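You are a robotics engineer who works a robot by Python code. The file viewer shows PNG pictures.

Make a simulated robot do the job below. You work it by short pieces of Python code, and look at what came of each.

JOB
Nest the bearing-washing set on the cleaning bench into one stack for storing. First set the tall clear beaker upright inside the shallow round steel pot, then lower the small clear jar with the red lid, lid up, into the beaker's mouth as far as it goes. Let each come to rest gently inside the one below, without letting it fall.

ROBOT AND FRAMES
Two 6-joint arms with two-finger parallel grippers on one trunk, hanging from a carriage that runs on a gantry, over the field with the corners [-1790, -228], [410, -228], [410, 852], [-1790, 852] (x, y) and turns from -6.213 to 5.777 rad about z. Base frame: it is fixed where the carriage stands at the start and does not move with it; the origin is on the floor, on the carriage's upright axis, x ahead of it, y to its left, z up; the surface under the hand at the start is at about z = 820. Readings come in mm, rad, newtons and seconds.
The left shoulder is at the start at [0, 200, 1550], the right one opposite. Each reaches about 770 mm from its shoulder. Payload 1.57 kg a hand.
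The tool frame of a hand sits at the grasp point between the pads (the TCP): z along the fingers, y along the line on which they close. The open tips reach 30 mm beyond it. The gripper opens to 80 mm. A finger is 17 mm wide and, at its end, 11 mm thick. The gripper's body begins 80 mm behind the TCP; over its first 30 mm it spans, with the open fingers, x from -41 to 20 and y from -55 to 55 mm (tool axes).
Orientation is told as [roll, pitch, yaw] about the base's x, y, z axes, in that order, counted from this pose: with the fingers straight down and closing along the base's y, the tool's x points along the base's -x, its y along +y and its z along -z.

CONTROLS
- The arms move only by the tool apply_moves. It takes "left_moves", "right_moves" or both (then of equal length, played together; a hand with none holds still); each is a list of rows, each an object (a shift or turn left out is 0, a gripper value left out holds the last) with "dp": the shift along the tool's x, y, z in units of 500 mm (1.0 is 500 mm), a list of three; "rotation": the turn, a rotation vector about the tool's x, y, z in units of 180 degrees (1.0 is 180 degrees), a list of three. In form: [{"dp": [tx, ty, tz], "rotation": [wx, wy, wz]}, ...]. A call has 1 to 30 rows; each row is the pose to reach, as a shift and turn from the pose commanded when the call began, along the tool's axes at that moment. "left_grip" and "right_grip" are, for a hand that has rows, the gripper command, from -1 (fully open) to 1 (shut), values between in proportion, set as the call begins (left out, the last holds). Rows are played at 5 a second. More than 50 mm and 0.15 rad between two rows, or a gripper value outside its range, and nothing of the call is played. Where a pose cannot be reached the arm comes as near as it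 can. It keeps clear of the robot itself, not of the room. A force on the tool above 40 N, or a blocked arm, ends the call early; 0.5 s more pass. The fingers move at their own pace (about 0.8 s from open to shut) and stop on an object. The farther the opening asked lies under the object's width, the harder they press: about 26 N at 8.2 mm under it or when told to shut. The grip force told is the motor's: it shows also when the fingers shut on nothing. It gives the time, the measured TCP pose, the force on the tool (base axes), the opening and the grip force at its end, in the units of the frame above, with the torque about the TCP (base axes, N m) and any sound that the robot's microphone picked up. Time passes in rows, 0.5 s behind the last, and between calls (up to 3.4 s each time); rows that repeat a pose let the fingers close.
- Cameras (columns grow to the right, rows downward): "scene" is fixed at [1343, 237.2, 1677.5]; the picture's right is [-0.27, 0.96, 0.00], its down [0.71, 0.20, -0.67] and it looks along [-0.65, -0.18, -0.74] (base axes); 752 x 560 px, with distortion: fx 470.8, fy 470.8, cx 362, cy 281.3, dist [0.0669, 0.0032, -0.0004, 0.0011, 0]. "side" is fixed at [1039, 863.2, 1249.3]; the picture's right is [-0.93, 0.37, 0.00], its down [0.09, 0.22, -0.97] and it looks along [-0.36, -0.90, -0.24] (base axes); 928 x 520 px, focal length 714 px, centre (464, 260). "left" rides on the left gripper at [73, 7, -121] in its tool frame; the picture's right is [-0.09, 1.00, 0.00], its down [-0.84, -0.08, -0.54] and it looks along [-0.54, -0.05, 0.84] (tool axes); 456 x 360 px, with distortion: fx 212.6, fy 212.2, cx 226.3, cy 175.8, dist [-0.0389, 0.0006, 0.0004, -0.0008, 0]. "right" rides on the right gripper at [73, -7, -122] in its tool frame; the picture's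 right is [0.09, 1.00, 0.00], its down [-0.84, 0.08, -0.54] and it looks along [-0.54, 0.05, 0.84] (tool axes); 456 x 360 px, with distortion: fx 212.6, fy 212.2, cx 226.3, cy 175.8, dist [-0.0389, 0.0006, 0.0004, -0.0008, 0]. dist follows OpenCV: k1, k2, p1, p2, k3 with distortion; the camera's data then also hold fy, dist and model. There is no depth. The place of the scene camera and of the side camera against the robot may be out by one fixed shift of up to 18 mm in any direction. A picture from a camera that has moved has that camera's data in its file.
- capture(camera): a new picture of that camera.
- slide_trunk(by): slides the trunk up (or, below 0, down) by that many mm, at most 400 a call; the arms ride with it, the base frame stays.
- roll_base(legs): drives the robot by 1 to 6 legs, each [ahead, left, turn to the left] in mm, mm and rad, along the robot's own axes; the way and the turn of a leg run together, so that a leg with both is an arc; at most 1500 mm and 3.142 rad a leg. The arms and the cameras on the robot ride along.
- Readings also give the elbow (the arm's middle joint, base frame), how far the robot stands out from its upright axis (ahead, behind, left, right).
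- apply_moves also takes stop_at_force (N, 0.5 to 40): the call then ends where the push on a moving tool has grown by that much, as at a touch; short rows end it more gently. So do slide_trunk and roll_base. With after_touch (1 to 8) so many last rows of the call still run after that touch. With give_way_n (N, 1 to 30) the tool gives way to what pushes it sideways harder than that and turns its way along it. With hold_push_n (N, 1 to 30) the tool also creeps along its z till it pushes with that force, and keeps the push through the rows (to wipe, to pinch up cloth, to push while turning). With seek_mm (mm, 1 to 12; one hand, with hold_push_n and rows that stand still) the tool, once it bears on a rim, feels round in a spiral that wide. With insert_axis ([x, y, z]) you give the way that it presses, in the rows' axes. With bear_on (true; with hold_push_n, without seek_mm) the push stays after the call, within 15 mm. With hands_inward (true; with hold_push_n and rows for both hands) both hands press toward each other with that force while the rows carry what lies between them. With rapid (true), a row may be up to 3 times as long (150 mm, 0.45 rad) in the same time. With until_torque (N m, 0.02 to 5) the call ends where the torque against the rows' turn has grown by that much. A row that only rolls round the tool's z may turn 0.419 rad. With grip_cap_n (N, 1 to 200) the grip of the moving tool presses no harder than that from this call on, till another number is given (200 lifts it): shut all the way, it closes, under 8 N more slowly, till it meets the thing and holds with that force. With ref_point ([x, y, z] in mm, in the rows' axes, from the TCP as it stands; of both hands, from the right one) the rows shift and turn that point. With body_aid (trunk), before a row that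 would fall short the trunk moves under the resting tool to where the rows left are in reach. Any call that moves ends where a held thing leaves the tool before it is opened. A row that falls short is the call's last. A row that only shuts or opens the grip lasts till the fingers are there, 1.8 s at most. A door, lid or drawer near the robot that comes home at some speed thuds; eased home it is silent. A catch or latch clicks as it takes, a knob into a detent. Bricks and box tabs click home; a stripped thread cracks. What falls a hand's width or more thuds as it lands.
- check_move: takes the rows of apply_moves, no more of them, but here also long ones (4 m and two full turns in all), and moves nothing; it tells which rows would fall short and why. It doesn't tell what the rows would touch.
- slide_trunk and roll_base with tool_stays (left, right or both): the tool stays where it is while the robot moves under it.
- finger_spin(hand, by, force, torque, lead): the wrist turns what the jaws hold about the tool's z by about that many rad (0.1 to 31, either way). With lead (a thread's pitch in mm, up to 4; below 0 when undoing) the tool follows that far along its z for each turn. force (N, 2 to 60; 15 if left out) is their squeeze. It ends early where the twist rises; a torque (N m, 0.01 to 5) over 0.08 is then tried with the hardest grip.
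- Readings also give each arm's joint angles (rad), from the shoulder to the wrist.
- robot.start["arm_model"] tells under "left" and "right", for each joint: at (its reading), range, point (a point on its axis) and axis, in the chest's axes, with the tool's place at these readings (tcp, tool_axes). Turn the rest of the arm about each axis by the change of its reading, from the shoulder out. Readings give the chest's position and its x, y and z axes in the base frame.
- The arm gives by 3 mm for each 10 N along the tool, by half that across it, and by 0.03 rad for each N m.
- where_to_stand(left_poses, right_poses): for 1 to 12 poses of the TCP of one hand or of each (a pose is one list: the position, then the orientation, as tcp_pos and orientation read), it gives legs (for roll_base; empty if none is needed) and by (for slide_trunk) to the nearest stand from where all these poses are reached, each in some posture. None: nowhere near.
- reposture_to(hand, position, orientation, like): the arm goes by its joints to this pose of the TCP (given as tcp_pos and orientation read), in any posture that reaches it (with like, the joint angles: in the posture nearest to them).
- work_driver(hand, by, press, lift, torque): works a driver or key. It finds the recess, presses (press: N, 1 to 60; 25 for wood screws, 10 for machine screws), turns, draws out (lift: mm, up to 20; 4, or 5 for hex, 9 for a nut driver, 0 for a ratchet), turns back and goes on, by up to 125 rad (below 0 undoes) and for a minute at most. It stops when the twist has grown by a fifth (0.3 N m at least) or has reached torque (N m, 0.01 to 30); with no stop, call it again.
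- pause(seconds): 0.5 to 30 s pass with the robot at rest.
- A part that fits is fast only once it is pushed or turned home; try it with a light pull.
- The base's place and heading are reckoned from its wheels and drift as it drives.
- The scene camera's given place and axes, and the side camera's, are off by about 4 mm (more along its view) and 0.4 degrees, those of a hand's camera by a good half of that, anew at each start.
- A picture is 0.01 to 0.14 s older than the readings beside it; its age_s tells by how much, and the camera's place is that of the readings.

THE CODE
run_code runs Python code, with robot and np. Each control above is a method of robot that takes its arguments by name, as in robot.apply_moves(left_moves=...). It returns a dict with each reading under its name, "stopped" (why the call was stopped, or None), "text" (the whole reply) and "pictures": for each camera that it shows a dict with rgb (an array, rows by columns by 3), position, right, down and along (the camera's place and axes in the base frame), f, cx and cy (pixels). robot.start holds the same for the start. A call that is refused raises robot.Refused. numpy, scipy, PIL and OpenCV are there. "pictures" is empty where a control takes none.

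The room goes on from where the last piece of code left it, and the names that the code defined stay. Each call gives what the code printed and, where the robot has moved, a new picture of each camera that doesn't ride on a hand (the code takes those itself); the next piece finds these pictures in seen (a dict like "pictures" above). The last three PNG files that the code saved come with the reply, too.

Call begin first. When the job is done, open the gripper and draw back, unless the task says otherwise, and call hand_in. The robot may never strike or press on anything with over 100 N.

Request:
begin()

```text
The code runs in /workdir/runs/start0.
time: 0.0
left_tcp_pos: [519.1, 198.9, 1173.6]
left_orientation: [-0.002, -1.001, 0.0]
left_ft_force: [0.0, 0.2, -0.5]
left_torque: [0.02, 0.04, 0.0]
left_width: 79.7
left_gripper_force: 0.2
left_joint angles: [0.0, 0.208, 0.0, 1.651, 0.0, -0.859, 0.0]
left_elbow: [94.3, 200.8, 1258.4]
right_tcp_pos: [519.9, -199.7, 1201.0]
right_orientation: [0.001, -1.006, -0.001]
right_ft_force: [-0.9, 0.2, 0.4]
right_torque: [0.0, 0.0, 0.01]
right_width: 80.3
right_gripper_force: 0.1
right_joint angles: [0.0, 0.225, 0.0, 1.74, 0.0, -0.96, 0.0]
right_elbow: [98.3, -197.7, 1263.3]
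trunk travel left (down, up): [-549.0, 87.0]
robot x, y, heading: [-2.0, -0.1, 0.002]
stands out: [550.0, 94.0, 263.0, 263.0]
chest position: [-0.8, 0.0, 1549.0]
chest axes: [[1.0, 0.0, 0.0], [0.0, 1.0, 0.0], [0.0, 0.0, 1.0]]
at 0 s; pictures: scene, side
```

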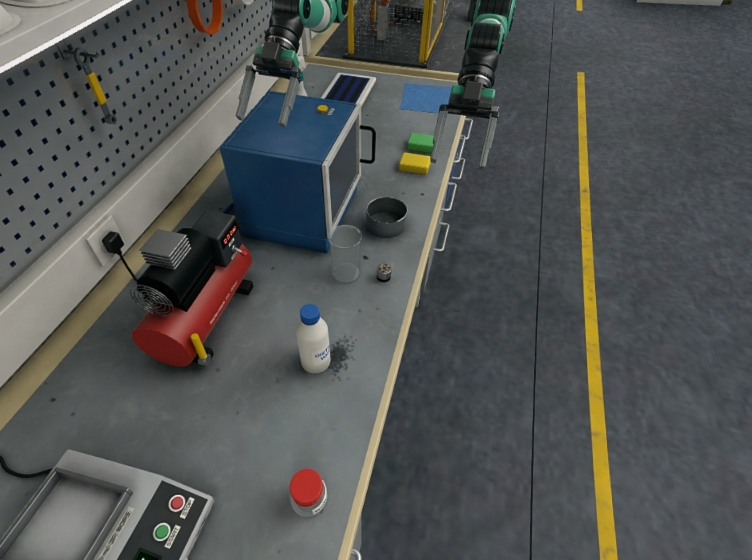

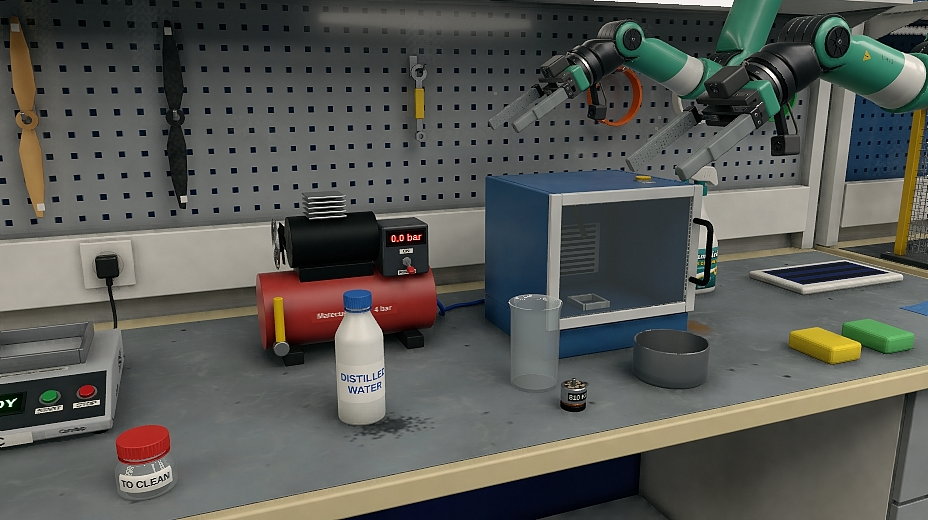

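```python
import numpy as np, cv2
from PIL import Image
print(robot.start.keys())
for k,v in robot.start.items():
    if k not in('pictures','text'): print(k,v)
for k,p in robot.start['pictures'].items():
    print(k,{a:b for a,b in p.items() if a!='rgb'})
P=robot.start['pictures']
def crop(p,box,s,name):
    im=Image.fromarray(p['rgb']).crop(box)
    im=im.resize((im.width*s,im.height*s),Image.BICUBIC); im.save(name)
crop(P['scene'],(300,170,440,300),6,'a.png')
crop(P['side'],(490,270,730,430),5,'b.png')
crop(P['side'],(90,400,210,520),6,'c.png')
```

```text
dict_keys(['stopped', 'text', 'time', 'left_tcp_pos', 'left_orientation', 'left_ft_force', 'left_torque', 'left_width', 'left_gripper_force', 'left_joint angles', 'left_elbow', 'right_tcp_pos', 'right_orientation', 'right_ft_force', 'right_torque', 'right_width', 'right_gripper_force', 'right_joint angles', 'right_elbow', 'trunk travel left (down, up)', 'robot x, y, heading', 'stands out', 'chest position', 'chest axes', 'pictures', 'arm_model'])
stopped None
time 0.0
left_tcp_pos [519.1, 198.9, 1173.6]
left_orientation [-0.002, -1.001, 0.0]
left_ft_force [0.0, 0.2, -0.5]
left_torque [0.02, 0.04, 0.0]
left_width 79.7
left_gripper_force 0.2
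left_joint angles [0.0, 0.208, 0.0, 1.651, 0.0, -0.859, 0.0]
left_elbow [94.3, 200.8, 1258.4]
right_tcp_pos [519.9, -199.7, 1201.0]
right_orientation [0.001, -1.006, -0.001]
right_ft_force [-0.9, 0.2, 0.4]
right_torque [0.0, 0.0, 0.01]
right_width 80.3
right_gripper_force 0.1
right_joint angles [0.0, 0.225, 0.0, 1.74, 0.0, -0.96, 0.0]
right_elbow [98.3, -197.7, 1263.3]
trunk travel left (down, up) [-549.0, 87.0]
robot x, y, heading [-2.0, -0.1, 0.002]
stands out [550.0, 94.0, 263.0, 263.0]
chest position [-0.8, 0.0, 1549.0]
chest axes [[1.0, 0.0, 0.0], [0.0, 1.0, 0.0], [0.0, 0.0, 1.0]]
arm_model {'left': {'at': [0.0, 0.20804, 0.0, 1.65073, 0.0, -0.85888, -0.00017], 'range': [[-1.8675, 1.8675], [-1.15192, 2.16421], [0.0, 0.0], [0.03491, 2.56563], [-2.86234, 2.86234], [-0.95993, 2.00713], [-3.00197, 3.00197]], 'point': [[0.0, 199.6, 95.2], [0.0, 199.6, 0.0], [18.8, 199.6, -88.9], [95.3, 199.6, -289.4], [176.9, 199.6, -300.1], [330.2, 199.6, -254.7], [389.1, 199.6, -292.5]], 'axis': [[0.0, 0.0, 1.0], [0.0, -1.0, 0.0], [0.0, 0.0, 0.0], [0.0, -1.0, 0.0], [-0.9588, 0.0, -0.2841], [0.0, -1.0, 0.0], [-0.8415, 0.0, 0.5403]], 'slides': [False, False, False, False, False, False, False], 'tcp': [519.5, 199.6, -376.2], 'tool_axes': [[-0.5403, 0.0001, -0.8415], [0.0, 1.0, 0.0001], [0.8415, 0.0, -0.5403]]}, 'right': {'at': [0.0, 0.22445, 0.0, 1.74027, -0.00017, -0.95993, 0.00017], 'range': [[-1.8675, 1.8675], [-1.15192, 2.16421], [0.0, 0.0], [0.03491, 2.56563], [-2.86234, 2.86234], [-0.95993, 2.00713], [-3.00197, 3.00197]], 'point': [[0.0, -199.6, 95.2], [0.0, -199.6, 0.0], [20.2, -199.6, -88.6], [100.0, -199.6, -287.8], [182.3, -199.6, -289.8], [329.9, -199.6, -228.5], [389.0, -199.6, -266.0]], 'axis': [[0.0, 0.0, -1.0], [0.0, -1.0, 0.0], [0.0, 0.0, 0.0], [0.0, -1.0, 0.0], [0.9234, 0.0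, 0.3838], [-0.0001, -1.0, 0.0002], [0.844, -0.0002, -0.5363]], 'slides': [False, False, False, False, False, False, False], 'tcp': [519.8, -199.6, -349.1], 'tool_axes': [[-0.5363, 0.0001, -0.844], [0.0002, 1.0, 0.0], [0.844, -0.0002, -0.5363]]}}
scene {'position': array([1343. ,  237.2, 1677.5]), 'right': array([-0.2681,  0.9634,  0.    ]), 'down': array([ 0.7144,  0.1988, -0.6709]), 'along': array([-0.6464, -0.1799, -0.7415]), 'f': 470.8, 'cx': 362.0, 'cy': 281.3, 'fy': 470.8, 'dist': array([ 0.0669,  0.0032, -0.0004,  0.0011,  0.    ]), 'model': 'radial', 'age_s': 0.034}
right {'position': array([ 378.2, -205.5, 1204.4]), 'right': array([-0.0496,  0.9957, -0.0786]), 'down': array([-0.0095,  0.0783,  0.9969]), 'along': array([0.9988, 0.0502, 0.0055]), 'f': 212.6, 'cx': 226.3, 'cy': 175.8, 'fy': 212.2, 'dist': array([-0.0389,  0.0006,  0.0004, -0.0008,  0.    ]), 'model': 'radial', 'age_s': 0.036}
left {'position': array([ 376.7,  205.8, 1177.3]), 'right': array([0.0491, 0.9957, 0.0782]), 'down': array([-0.0028, -0.0781,  0.997 ]), 'along': array([ 0.9988, -0.0492, -0.0011]), 'f': 212.6, 'cx': 226.3, 'cy': 175.8, 'fy': 212.2, 'dist': array([-0.0389,  0.0006,  0.0004, -0.0008,  0.    ]), 'model': 'radial', 'age_s': 0.036}
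side {'position': array([1039. ,  863.2, 1249.3]), 'right': array([-0.9286,  0.3711,  0.    ]), 'down': array([ 0.0876,  0.2191, -0.9718]), 'along': array([-0.3607, -0.9023, -0.236 ]), 'f': 714.3, 'cx': 464.0, 'cy': 260.0, 'age_s': 0.029}
at 0 s; pictures: a.png, b.png, c.png
```

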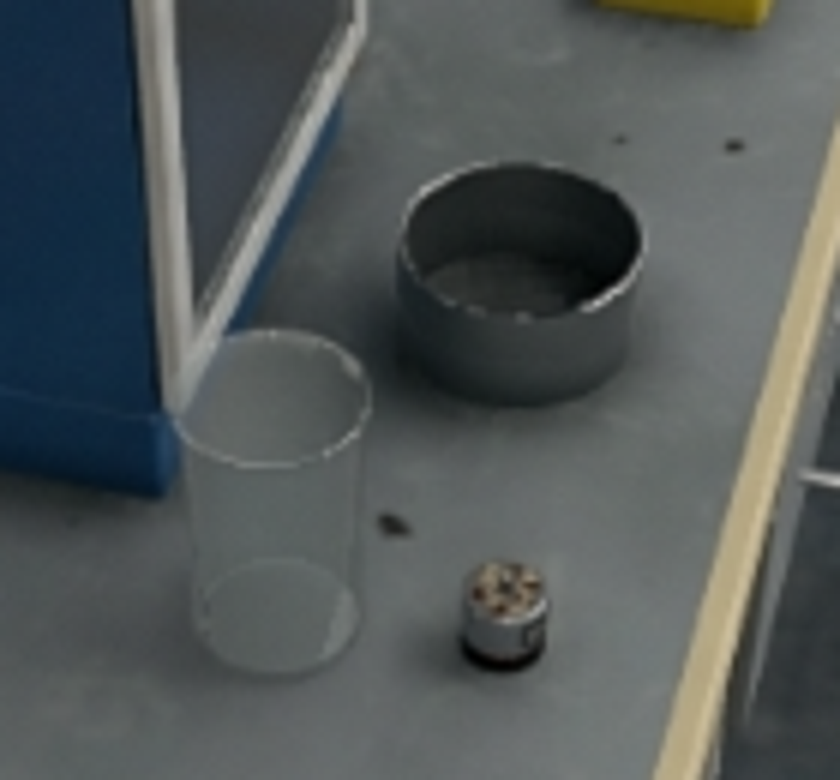

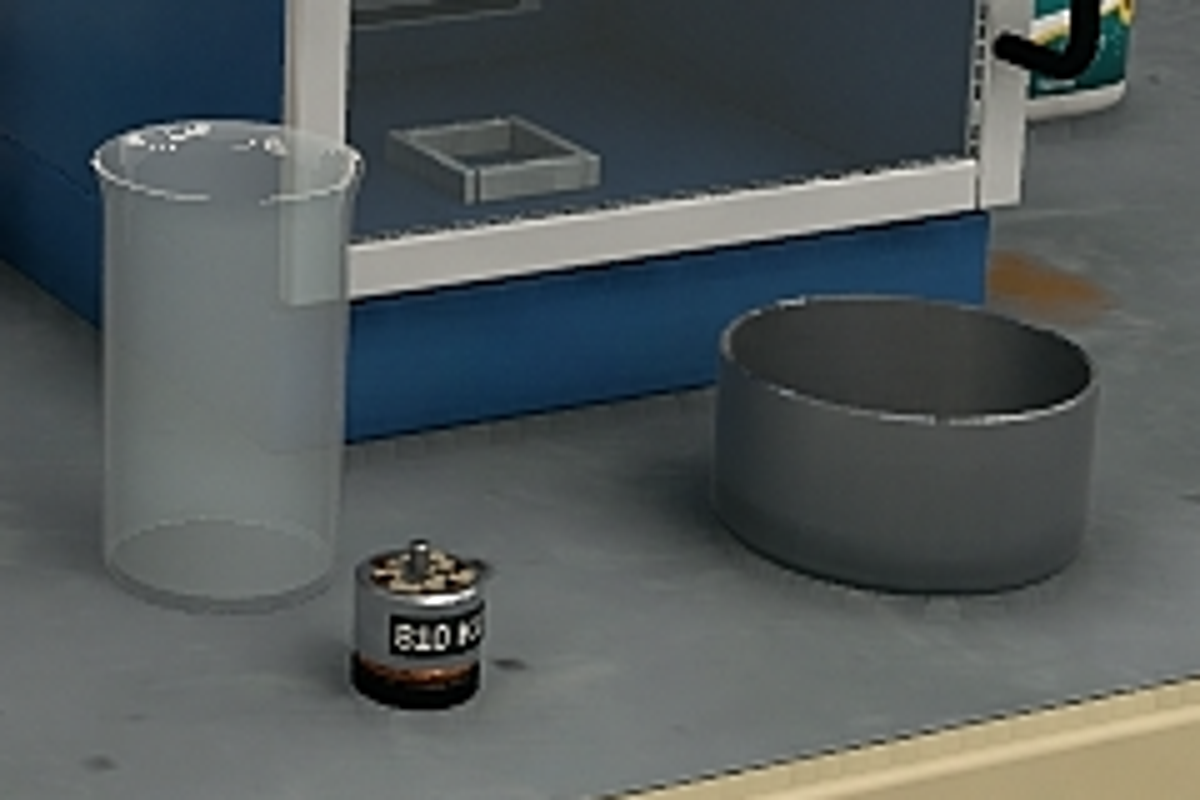

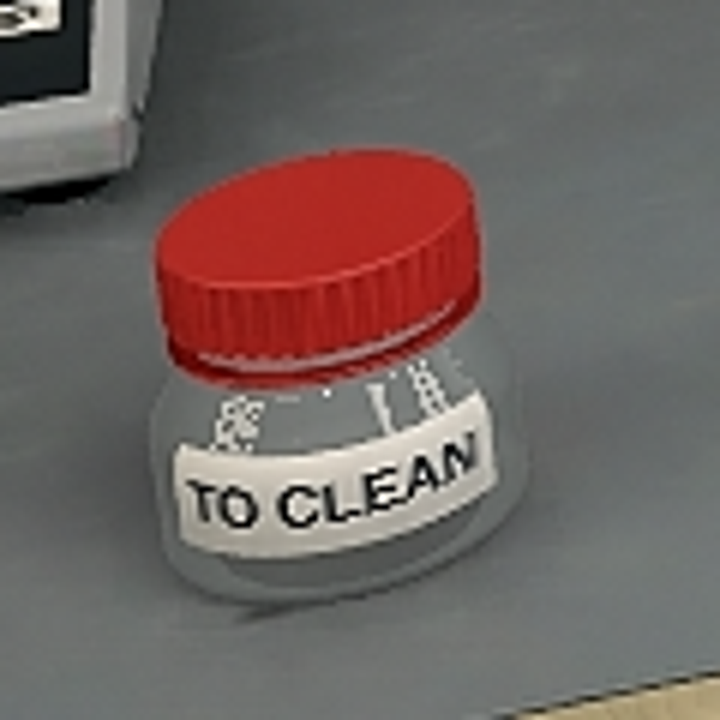

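```python
def KD(p):
    K=np.array([[p['f'],0,p['cx']],[0,p.get('fy',p['f']),p['cy']],[0,0,1.]])
    D=np.array(p.get('dist',np.zeros(5)),float)
    return K,D
def Rc(p):
    R=np.array([p['right'],p['down'],p['along']],float)
    U,_,Vt=np.linalg.svd(R); return U@Vt
def ray(p,u,v):
    K,D=KD(p)
    x,y=cv2.undistortPoints(np.array([[[u,v]]],float),K,D)[0,0]
    d=Rc(p).T@np.array([x,y,1.]); return np.array(p['position'],float),d/np.linalg.norm(d)
def proj(p,X):
    K,D=KD(p); X=np.atleast_2d(np.array(X,float))
    Xc=(X-np.array(p['position']))@Rc(p).T
    return cv2.projectPoints(Xc,np.zeros(3),np.zeros(3),K,D)[0][:,0]
def tri(*obs):
    A=np.zeros((3,3));b=np.zeros(3);rs=[]
    for p,u,v in obs:
        o,d=ray(p,u,v);M=np.eye(3)-np.outer(d,d);A+=M;b+=M@o;rs.append((o,M))
    X=np.linalg.solve(A,b)
    return X.round(1),[round(float(np.linalg.norm(M@(X-o))),1) for o,M in rs]
def onz(p,u,v,z):
    o,d=ray(p,u,v); return (o+d*(z-o[2])/d[2]).round(1)
S,Sd=P['scene'],P['side']
print('beaker top',tri((S,300+274/6,170+398/6),(Sd,490+227/5,270+160/5)))
print('beaker bot',tri((S,300+276/6,170+614/6),(Sd,490+220/5,270+565/5)))
print('pot top',tri((S,300+522/6,170+240/6),(Sd,490+908/5,270+358/5)))
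print('motor top',tri((S,300+507/6,170+585/6),(Sd,490+420/5,270+570/5)))
print('jar top',tri((S,306.5,485),(Sd,90+317/6,400+218/6)))
print('bottle top',tri((S,310,311),(Sd,357,294)))
print('oven corner',tri((S,324,165),(Sd,552,195)))
print('oven corner back',tri((S,221,148),(Sd,486,177)))
print('oven corner far',tri((S,360,105),(Sd,701,185)))
for n,(u,v) in dict(e1=(345,545),e2=(420,270),e3=(460,120)).items(): print(n,onz(S,u,v,820))
```

```text
beaker top (array([579.3, -13.6, 946.5]), [1.9, 1.9])
beaker bot (array([575.5, -17.6, 819.7]), [1.0, 1.0])
pot top (array([375.8,  38.1, 875.5]), [2.7, 2.7])
motor top (array([565.2,  77.9, 854.5]), [1.8, 1.8])
jar top (array([1101.2,   76. ,  879.7]), [1.4, 1.4])
bottle top (array([841. ,  -2.7, 990.8]), [0.9, 0.9])
oven corner (array([ 523.4,  -75.4, 1089.8]), [2.2, 2.2])
oven corner back (array([ 525.8, -317.1, 1089.6]), [1.7, 1.7])
oven corner far (array([ 252.9,  -70.1, 1091. ]), [3.3, 3.3])
e1 [1154.2  156.   820. ]
e2 [519.8 159.  820. ]
e3 [-230.2  155.3  820. ]
at 0 s; pictures: none, as the robot has not moved
```

```python
from scipy.spatial.transform import Rotation as Ro
R0=np.diag([-1.,1,-1])
def o2R(o): return Ro.from_euler('xyz',o).as_matrix()@R0
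def R2o(R): return Ro.from_matrix(R@R0).as_euler('xyz')
AM=robot.start['arm_model']
def fk(hand,q,full=False):
    m=AM[hand]; R=np.eye(3); t=np.zeros(3); pts=[]
    for i in range(7):
        a=np.array(m['axis'][i]); p=np.array(m['point'][i])
        pts.append(R@p+t)
        if np.linalg.norm(a)<.5: continue
        Ri=Ro.from_rotvec(a/np.linalg.norm(a)*(q[i]-m['at'][i])).as_matrix()
        t=R@(p-Ri@p)+t; R=R@Ri
    T=R@np.array(m['tcp'])+t; Rt=R@np.array(m['tool_axes']).T
    return (T,Rt,pts) if full else (T,Rt)
print(fk('left',AM['left']['at']), o2R(robot.start['left_orientation']))
from scipy.optimize import least_squares
def ik(hand,pos,R,base,cz,q0=None):
    Rb=Ro.from_euler('z',base[2]).as_matrix(); c=np.array([base[0],base[1],cz])
    p=Rb.T@(np.array(pos)-c); Rl=Rb.T@R
    rg=np.array(AM[hand]['range']); idx=[0,1,3,4,5,6]
    q0=np.array(AM[hand]['at'] if q0 is None else q0,float)
    def f(x):
        q=np.zeros(7);q[idx]=x;T,Rt=fk(hand,q)
        return np.r_[T-p,200*Ro.from_matrix(Rt@Rl.T).as_rotvec()]
    r=least_squares(f,np.clip(q0[idx],rg[idx,0]+1e-3,rg[idx,1]-1e-3),bounds=(rg[idx,0],rg[idx,1]))
    q=np.zeros(7);q[idx]=r.x
    return q.round(2),round(float(np.linalg.norm(r.fun)),1)
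print(robot.where_to_stand(left_poses=[[1101,76,880,0,0,0],[1101,76,1050,0,0,0]])['text'])
print(robot.where_to_stand(left_poses=[[577,-15,910,0,-1.0,-1.571],[577,-15,1000,0,-1.0,-1.571],[376,38,910,0,-1,-1.571]])['text'])
# shelf edge
for z in (1400,1450,1500,1550): print(z,onz(S,0,68,z),onz(S,120,0,z),onz(Sd,700,5,z),onz(Sd,880,2,z))
print('wall foot',onz(S,0,430,820),onz(S,220,175,820))
```

```text
(array([ 519.5,  199.6, -376.2]), array([[-5.403e-01,  0.000e+00,  8.415e-01],
       [ 1.000e-04,  1.000e+00,  0.000e+00],
       [-8.415e-01,  1.000e-04, -5.403e-01]])) [[-0.53946056  0.00168402  0.84200918]
 [ 0.          0.999998   -0.002     ]
 [-0.84201087 -0.00107892 -0.53945949]]
legs: None
by: None
legs: [[225.0, 0.0, 0.0]]
by: -300.0
1400 [ 877.5 -360.1 1400. ] [ 622.2 -364.4 1400. ] [  89.8 -302.4 1400. ] [-183.7 -139.7 1400. ]
1450 [ 961.4 -252.5 1450. ] [ 752.1 -256.  1450. ] [-225.2 -689.1 1450. ] [-589.3 -472.4 1450. ]
1500 [1045.3 -144.8 1500. ] [ 881.9 -147.6 1500. ] [ -540.1 -1075.8  1500. ] [-995.  -805.1 1500. ]
1550 [1129.1  -37.2 1550. ] [1011.8  -39.2 1550. ] [ -855.1 -1462.5  1550. ] [-1400.7 -1137.9  1550. ]
wall foot [1132.8 -516.9  820. ] [ 290.3 -505.9  820. ]
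at 0 s; pictures: scene, side
```

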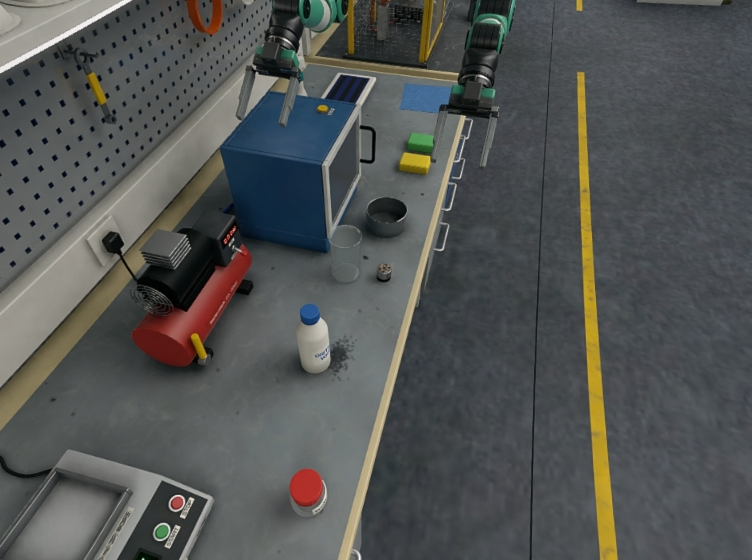

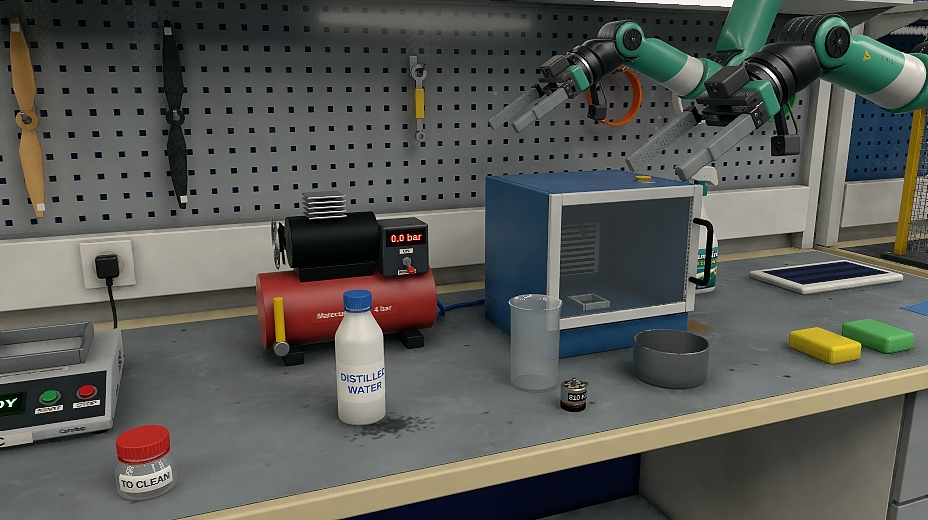

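```python
def show(r,keys=None):
    for k,v in r.items():
        if k in('text','pictures','arm_model','chest axes'): continue
        if keys is None or any(s in k for s in keys): print(k,v)
r=robot.roll_base(legs=[[0,560,0],[0,0,-1.573],[0,340,0]])
print(r['text']); last=r
```

```text
time: 8.8
left_tcp_pos: [530.2, 34.1, 1172.7]
left_orientation: [0.001, -1.0, -1.589]
left_ft_force: [0.3, 0.3, -0.3]
left_torque: [0.01, 0.03, 0.0]
left_width: 79.7
left_gripper_force: 0.0
left_joint angles: [0.0, 0.208, 0.0, 1.651, 0.002, -0.859, -0.002]
left_elbow: [533.9, 456.4, 1260.1]
right_tcp_pos: [132.2, 40.0, 1199.8]
right_orientation: [0.001, -1.005, -1.589]
right_ft_force: [0.1, -0.2, -0.3]
right_torque: [-0.02, 0.01, -0.03]
right_width: 80.3
right_gripper_force: 0.0
right_joint angles: [0.0, 0.225, 0.0, 1.74, -0.002, -0.96, 0.002]
right_elbow: [138.9, 461.1, 1262.0]
trunk travel left (down, up): [-549.0, 87.0]
robot x, y, heading: [338.4, 555.8, -1.587]
stands out: [550.0, 94.0, 263.0, 262.0]
chest position: [339.5, 556.0, 1549.1]
chest axes: [[-0.016, -0.9999, 0.0], [0.9999, -0.016, 0.0006], [-0.0006, 0.0, 1.0]]
at 9 s; pictures: scene, side
```

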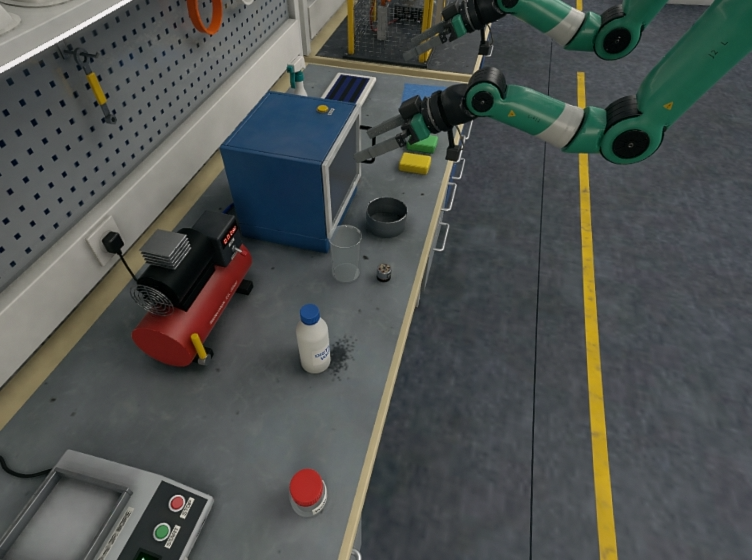

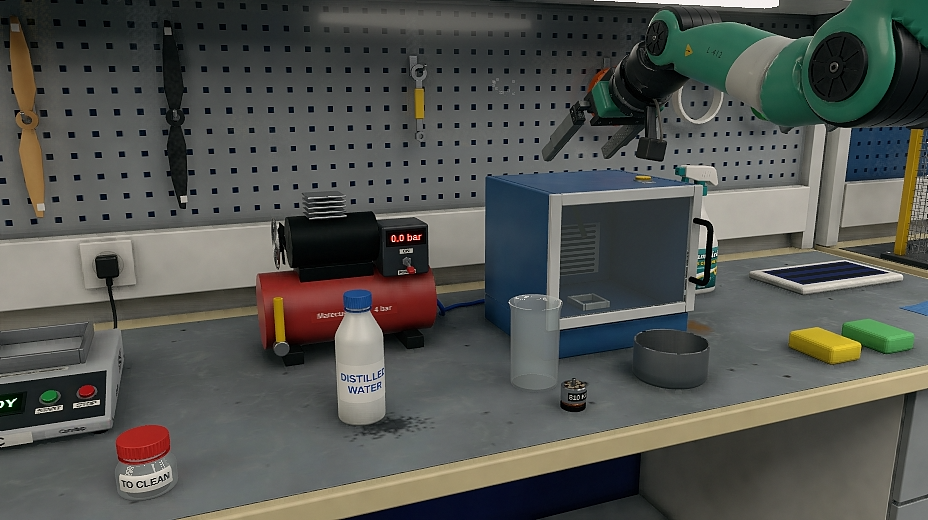

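```python
def st(r):
    global last
    if 'left_tcp_pos' in r: last=r
    return r
def pose(h,r=None):
    r=r or last
    return np.array(r[h+'_tcp_pos'],float),o2R(r[h+'_orientation'])
def base(): return last['robot x, y, heading'],last['chest position'][2]
def mkrows(p0,Ra,wps,step=25,astep=0.1,hold=0):
    rows=[];pp,Rp=p0,Ra
    for p1,R1 in wps:
        p1=np.array(p1,float); rv=Ro.from_matrix(Rp.T@R1).as_rotvec()
        n=max(1,int(np.ceil(max(np.linalg.norm(p1-pp)/step,np.linalg.norm(rv)/astep))))
        for i in range(1,n+1):
            s=i/n; p=pp+(p1-pp)*s; R=Rp@Ro.from_rotvec(rv*s).as_matrix()
            rows.append({'dp':(Ra.T@(p-p0)/500).tolist(),'rotation':(Ro.from_matrix(Ra.T@R).as_rotvec()/np.pi).tolist()})
        pp,Rp=p1,R1
    return rows+[rows[-1]]*hold
def brief(r,h):
    print('t',r['time'],h,r[h+'_tcp_pos'],r[h+'_orientation'],'F',r[h+'_ft_force'],'T',r[h+'_torque'],'w',r[h+'_width'],'g',r[h+'_gripper_force'],'q',r[h+'_joint angles'],'cz',r['chest position'][2],'stop',r['stopped'])
    known=('time','left_','right_','trunk travel','robot x','stands out','chest')
    for l in r['text'].split('\n'):
        if l and not l.startswith(known): print('  >',l)
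def W(h,wps):
    p0,Ra=pose(h);out=[];Rp=Ra
    for w in wps:
        p,o=w
        R=Rp if o is None else (np.array(o) if np.ndim(o)==2 else o2R(o))
        out.append((p,R));Rp=R
    return p0,Ra,out
def chk(h,wps,step=40,astep=.14):
    p0,Ra,w=W(h,wps); rows=mkrows(p0,Ra,w,step,astep)
    r=robot.check_move(**{h+'_moves':rows}); print(len(rows),r['text']); return r
def mv(h,wps,step=25,astep=.1,grip=None,hold=0,**kw):
    p0,Ra,w=W(h,wps); rows=mkrows(p0,Ra,w,step,astep,hold)
    assert len(rows)<=30,len(rows)
    a={h+'_moves':rows}
    if grip is not None:a[h+'_grip']=grip
    r=st(robot.apply_moves(**a,**kw)); brief(r,h); return r
def cap(c,name=None,s=2,box=None):
    p=robot.capture(camera=c)['pictures'][c]
    if name:
        crop(p,box or (0,0,p['rgb'].shape[1],p['rgb'].shape[0]),s,name)
    return p
b,cz=base()
for cz_ in (1400,1350,1300,1250):
    print(cz_,[ik('left',p,o2R(o),b,cz_) for p,o in [([577,60,1000],[0,-.8,-1.571]),([577,-15,910],[0,-1,-1.571]),([376,38,910],[0,-1,-1.571]),([376,38,1010],[0,-1,-1.571]),([577,50,1050],[0,-1,-1.571])]])
```

```text
1400 [(array([ 0.13,  0.19,  0.  ,  1.64,  0.1 , -0.96, -0.13]), 17.1), (array([ 0.12,  0.5 ,  0.  ,  0.69,  0.43, -0.21, -0.48]), 0.0), (array([-0.45,  0.4 ,  0.  ,  0.86, -0.92, -0.49,  1.12]), 0.0), (array([-0.45,  0.32,  0.  ,  1.43, -0.51, -0.87,  0.61]), 0.0), (array([ 0.14,  0.17,  0.  ,  1.8 ,  0.13, -0.96, -0.14]), 3.3)]
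1350 [(array([ 0.13,  0.16,  0.  ,  1.77,  0.09, -0.96, -0.12]), 39.9), (array([ 0.12,  0.4 ,  0.  ,  1.09,  0.18, -0.5 , -0.22]), 0.0), (array([-0.45,  0.33,  0.  ,  1.2 , -0.63, -0.69,  0.78]), 0.0), (array([-0.44,  0.32,  0.  ,  1.59, -0.46, -0.96,  0.51]), 10.6), (array([ 0.13,  0.17,  0.  ,  1.9 ,  0.12, -0.96, -0.12]), 24.9)]
1300 [(array([ 0.12,  0.15,  0.  ,  1.88,  0.09, -0.96, -0.1 ]), 61.8), (array([ 0.12,  0.38,  0.  ,  1.34,  0.13, -0.72, -0.15]), 0.0), (array([-0.45,  0.32,  0.  ,  1.43, -0.51, -0.87,  0.61]), 0.0), (array([-0.42,  0.31,  0.  ,  1.7 , -0.43, -0.96,  0.45]), 31.4), (array([ 0.13,  0.18,  0.  ,  1.98,  0.11, -0.96, -0.11]), 46.0)]
1250 [(array([ 0.12,  0.15,  0.  ,  1.98,  0.08, -0.96, -0.09]), 83.1), (array([ 0.12,  0.4 ,  0.  ,  1.52,  0.11, -0.92, -0.12]), 0.0), (array([-0.44,  0.32,  0.  ,  1.59, -0.46, -0.96,  0.51]), 10.6), (array([-0.41,  0.32,  0.  ,  1.79, -0.41, -0.96,  0.41]), 51.4), (array([ 0.13,  0.2 ,  0.  ,  2.05,  0.11, -0.96, -0.09]), 66.6)]
at 9 s; pictures: none, as the robot has not moved
```

```python
r=st(robot.slide_trunk(by=-110)); brief(r,'left')
b,cz=base()
for p,o in [([577,-10,1010],[0,-.8,-1.571]),([577,0,1000],[0,-.7,-1.571]),([577,60,940],[0,-.6,-1.571]),([577,60,960],[0,-.7,-1.571])]:
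    print(ik('left',p,o2R(o),b,cz))
chk('left',[([577,50,980],[0,-.75,-1.571])])
```

```text
t 10.7 left [530.7, 33.7, 1063.9] [0.001, -1.0, -1.587] F [0.1, -1.0, 0.6] T [0.0, -0.03, -0.02] w 79.7 g 0.1 q [0.0, 0.209, 0.0, 1.655, 0.0, -0.862, 0.0] cz 1438.7 stop None
(array([ 0.11,  0.47,  0.  ,  1.18,  0.09, -0.85, -0.13]), 0.0)
(array([ 0.11,  0.49,  0.  ,  1.15,  0.08, -0.95, -0.12]), 0.0)
(array([ 0.12,  0.34,  0.  ,  1.2 ,  0.07, -0.95, -0.13]), 0.0)
(array([ 0.13,  0.27,  0.  ,  1.34,  0.09, -0.92, -0.14]), 0.0)
3 every row is in reach
at 11 s; pictures: scene, side
```

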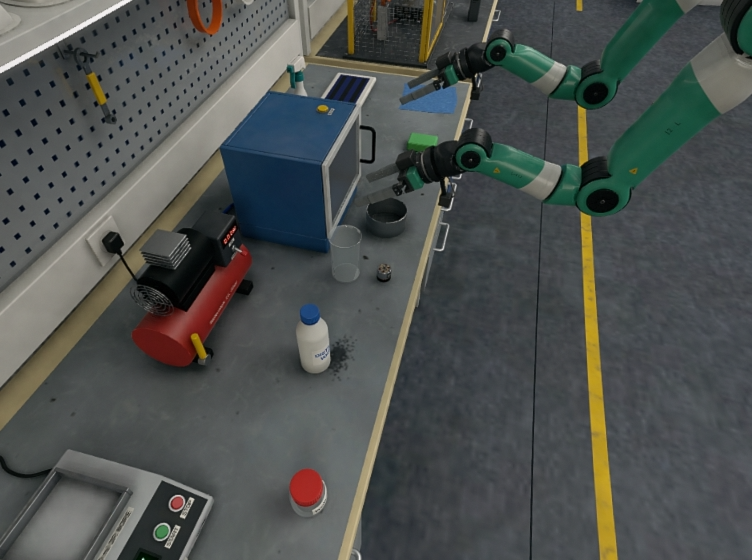

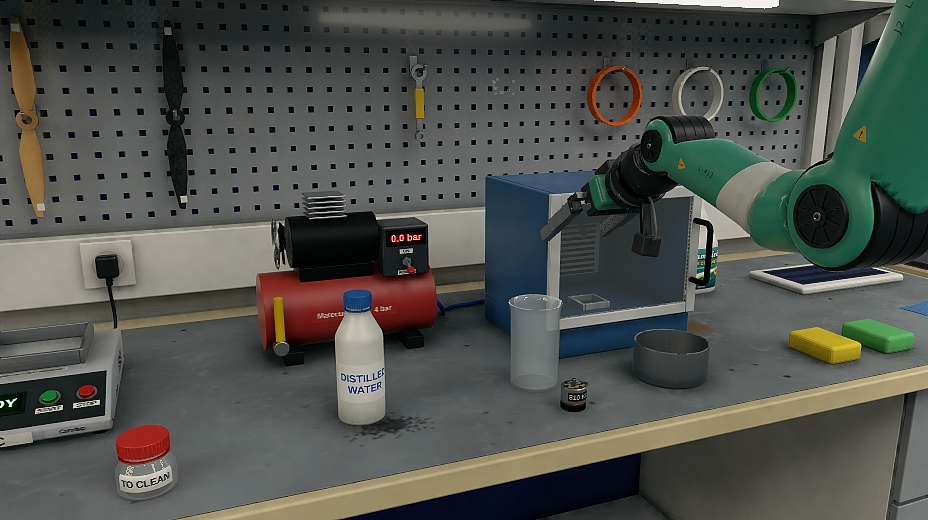

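```python
mv('left',[([577,30,1000],[0,-.78,-1.571])])
c1=cap('left','a.png',3)
mv('left',[([577,70,1000],[0,-.85,-1.571]),([577,70,945],[0,-.8,-1.571])])
c2=cap('left','b.png',3)
```

```text
t 12.1 left [575.9, 30.4, 1000.0] [-0.004, -0.778, -1.569] F [0.1, 0.5, 0.0] T [0.03, 0.01, 0.01] w 79.7 g 0.1 q [0.119, 0.33, 0.0, 1.365, 0.094, -0.922, -0.129] cz 1438.8 stop None
  > left joints allow a turn about the tool's z of: [2.793, -3.142]
t 13.9 left [578.3, 67.6, 944.6] [0.006, -0.802, -1.574] F [-0.5, 0.3, 0.5] T [0.03, -0.03, 0.0] w 79.7 g 0.1 q [0.134, 0.195, 0.0, 1.311, 0.126, -0.71, -0.18] cz 1438.8 stop None
  > left joints allow a turn about the tool's z of: [2.793, -3.142]
at 14 s; pictures: scene, side, a.png, b.png
```

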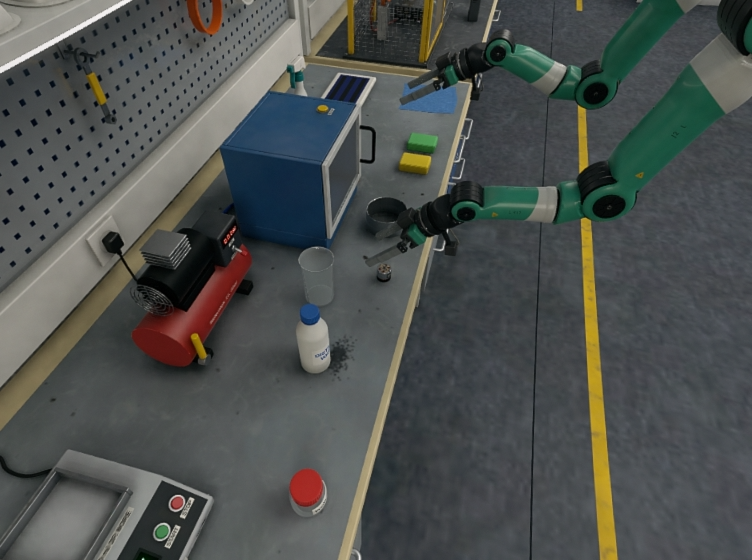

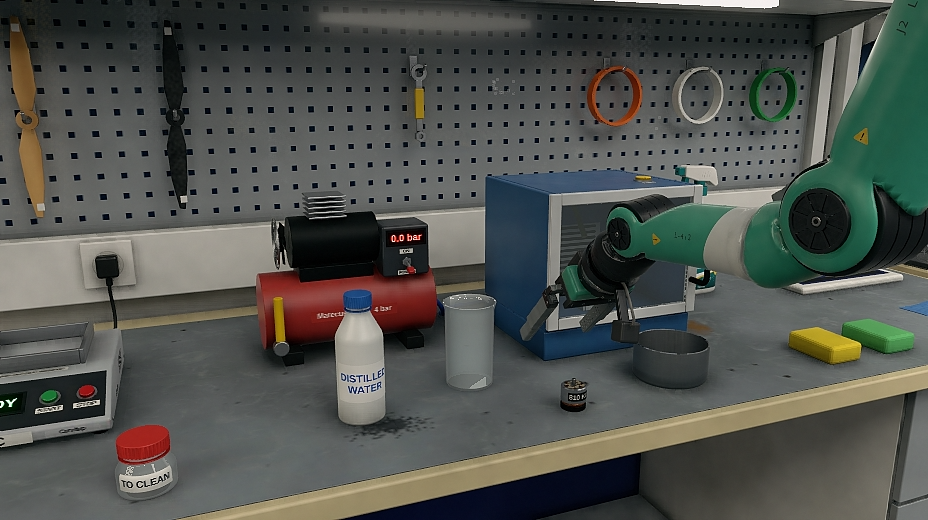

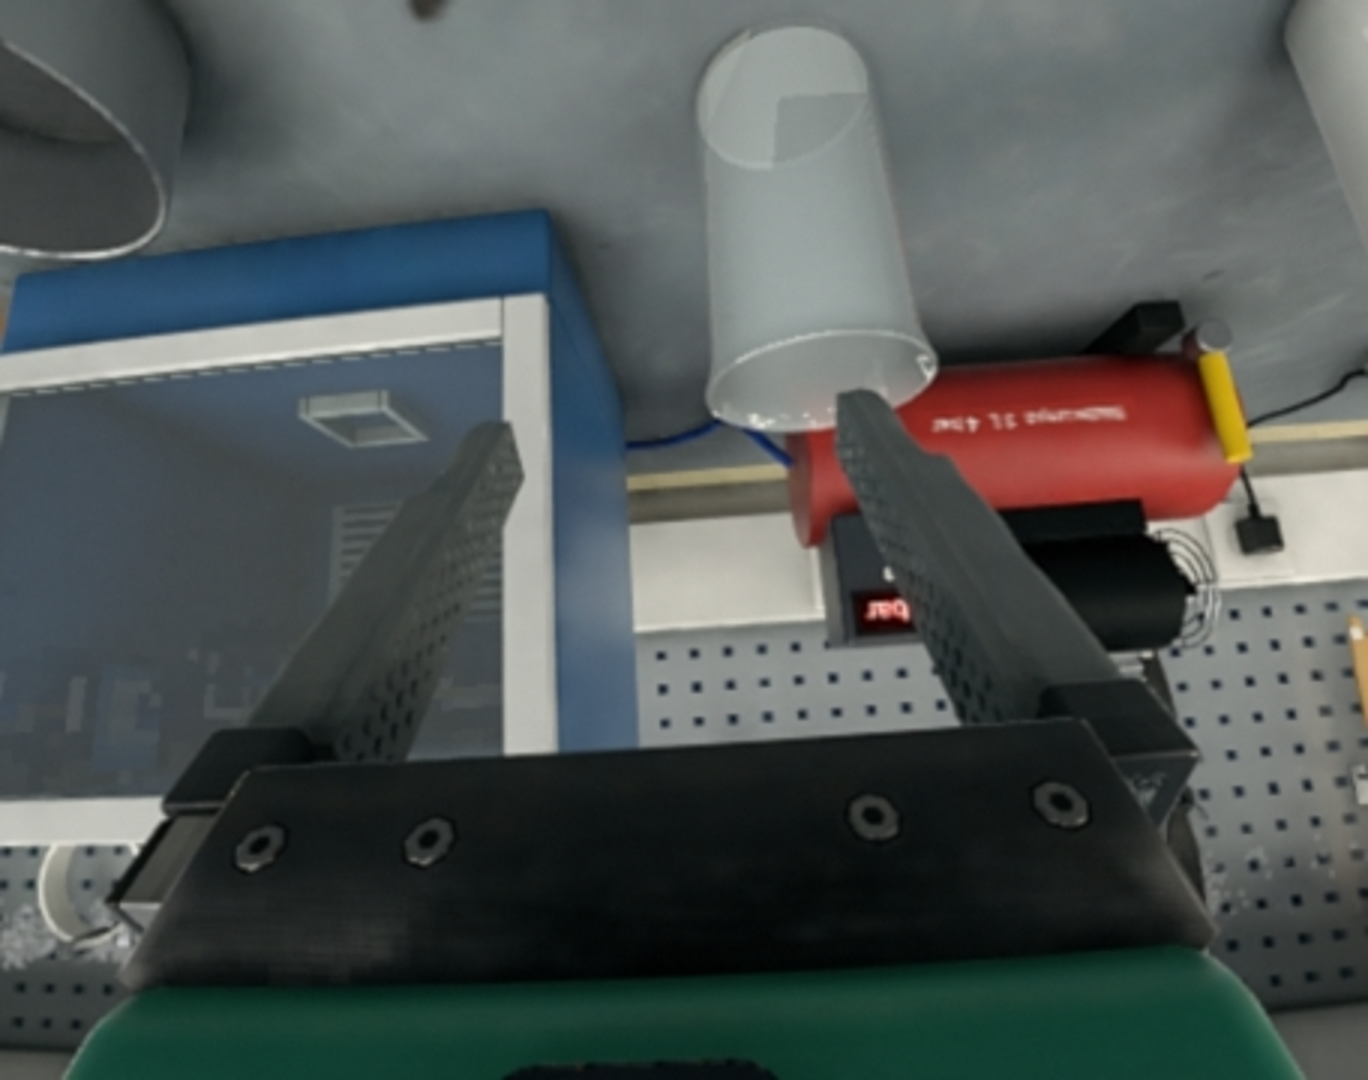

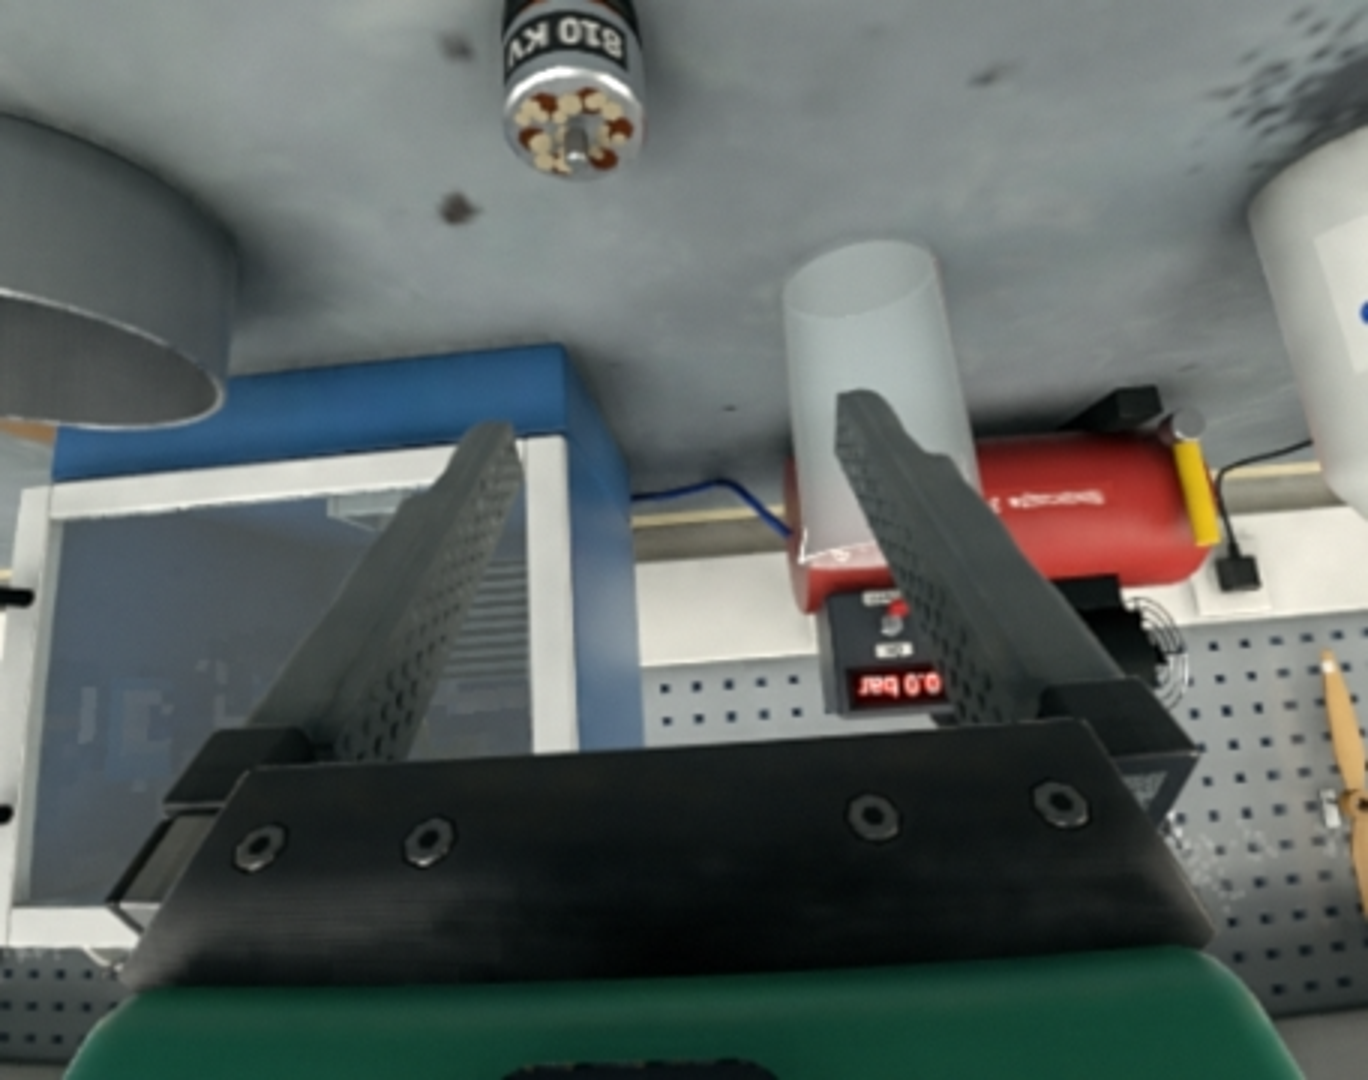

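```python
s1=seen
r=st(robot.pause(seconds=2)); brief(r,'left')
c3=cap('left'); S2=cap('scene','a.png',6,(280,180,420,320)); Sd2=cap('side','b.png',8,(425,280,515,400))
print('diff hand cam',np.abs(c3['rgb'].astype(int)-c2['rgb']).mean(), np.abs(Sd2['rgb'][280:400,425:515].astype(int)-s1['side']['rgb'][280:400,425:515]).mean())
print('top',tri((S2,316,259),(Sd2,469.5,301)), tri((c1,822/3,380/3),(Sd2,469.5,301)))
print('bot',tri((S2,319,294),(Sd2,469.5,381)), tri((c1,783/3,97/3),(c2,860/3,279/3),(Sd2,469.5,381)), onz(c1,783/3,97/3,822),onz(c2,860/3,279/3,822))
crop(c1,(215,0,335,160),7,'c.png')
```

```text
t 15.9 left [577.8, 68.8, 944.2] [0.005, -0.804, -1.573] F [0.0, -1.1, -0.1] T [0.04, -0.03, -0.01] w 79.7 g 0.1 q [0.134, 0.197, 0.0, 1.307, 0.126, -0.709, -0.18] cz 1438.8 stop None
diff hand cam 11.520565302144249 1.8534567901234569
top (array([665.2, -55.5, 945.5]), [2.5, 2.5]) (array([ 639.3, -105. ,  919.9]), [10.6, 10.6])
bot (array([662.1, -59.1, 820.4]), [0.8, 0.8]) (array([649. , -56.9, 812.9]), [25.6, 13.1, 13.9]) [622.5 -32.8 822. ] [659.  -47.8 822. ]
at 16 s; pictures: scene, side, a.png, b.png, c.png
```

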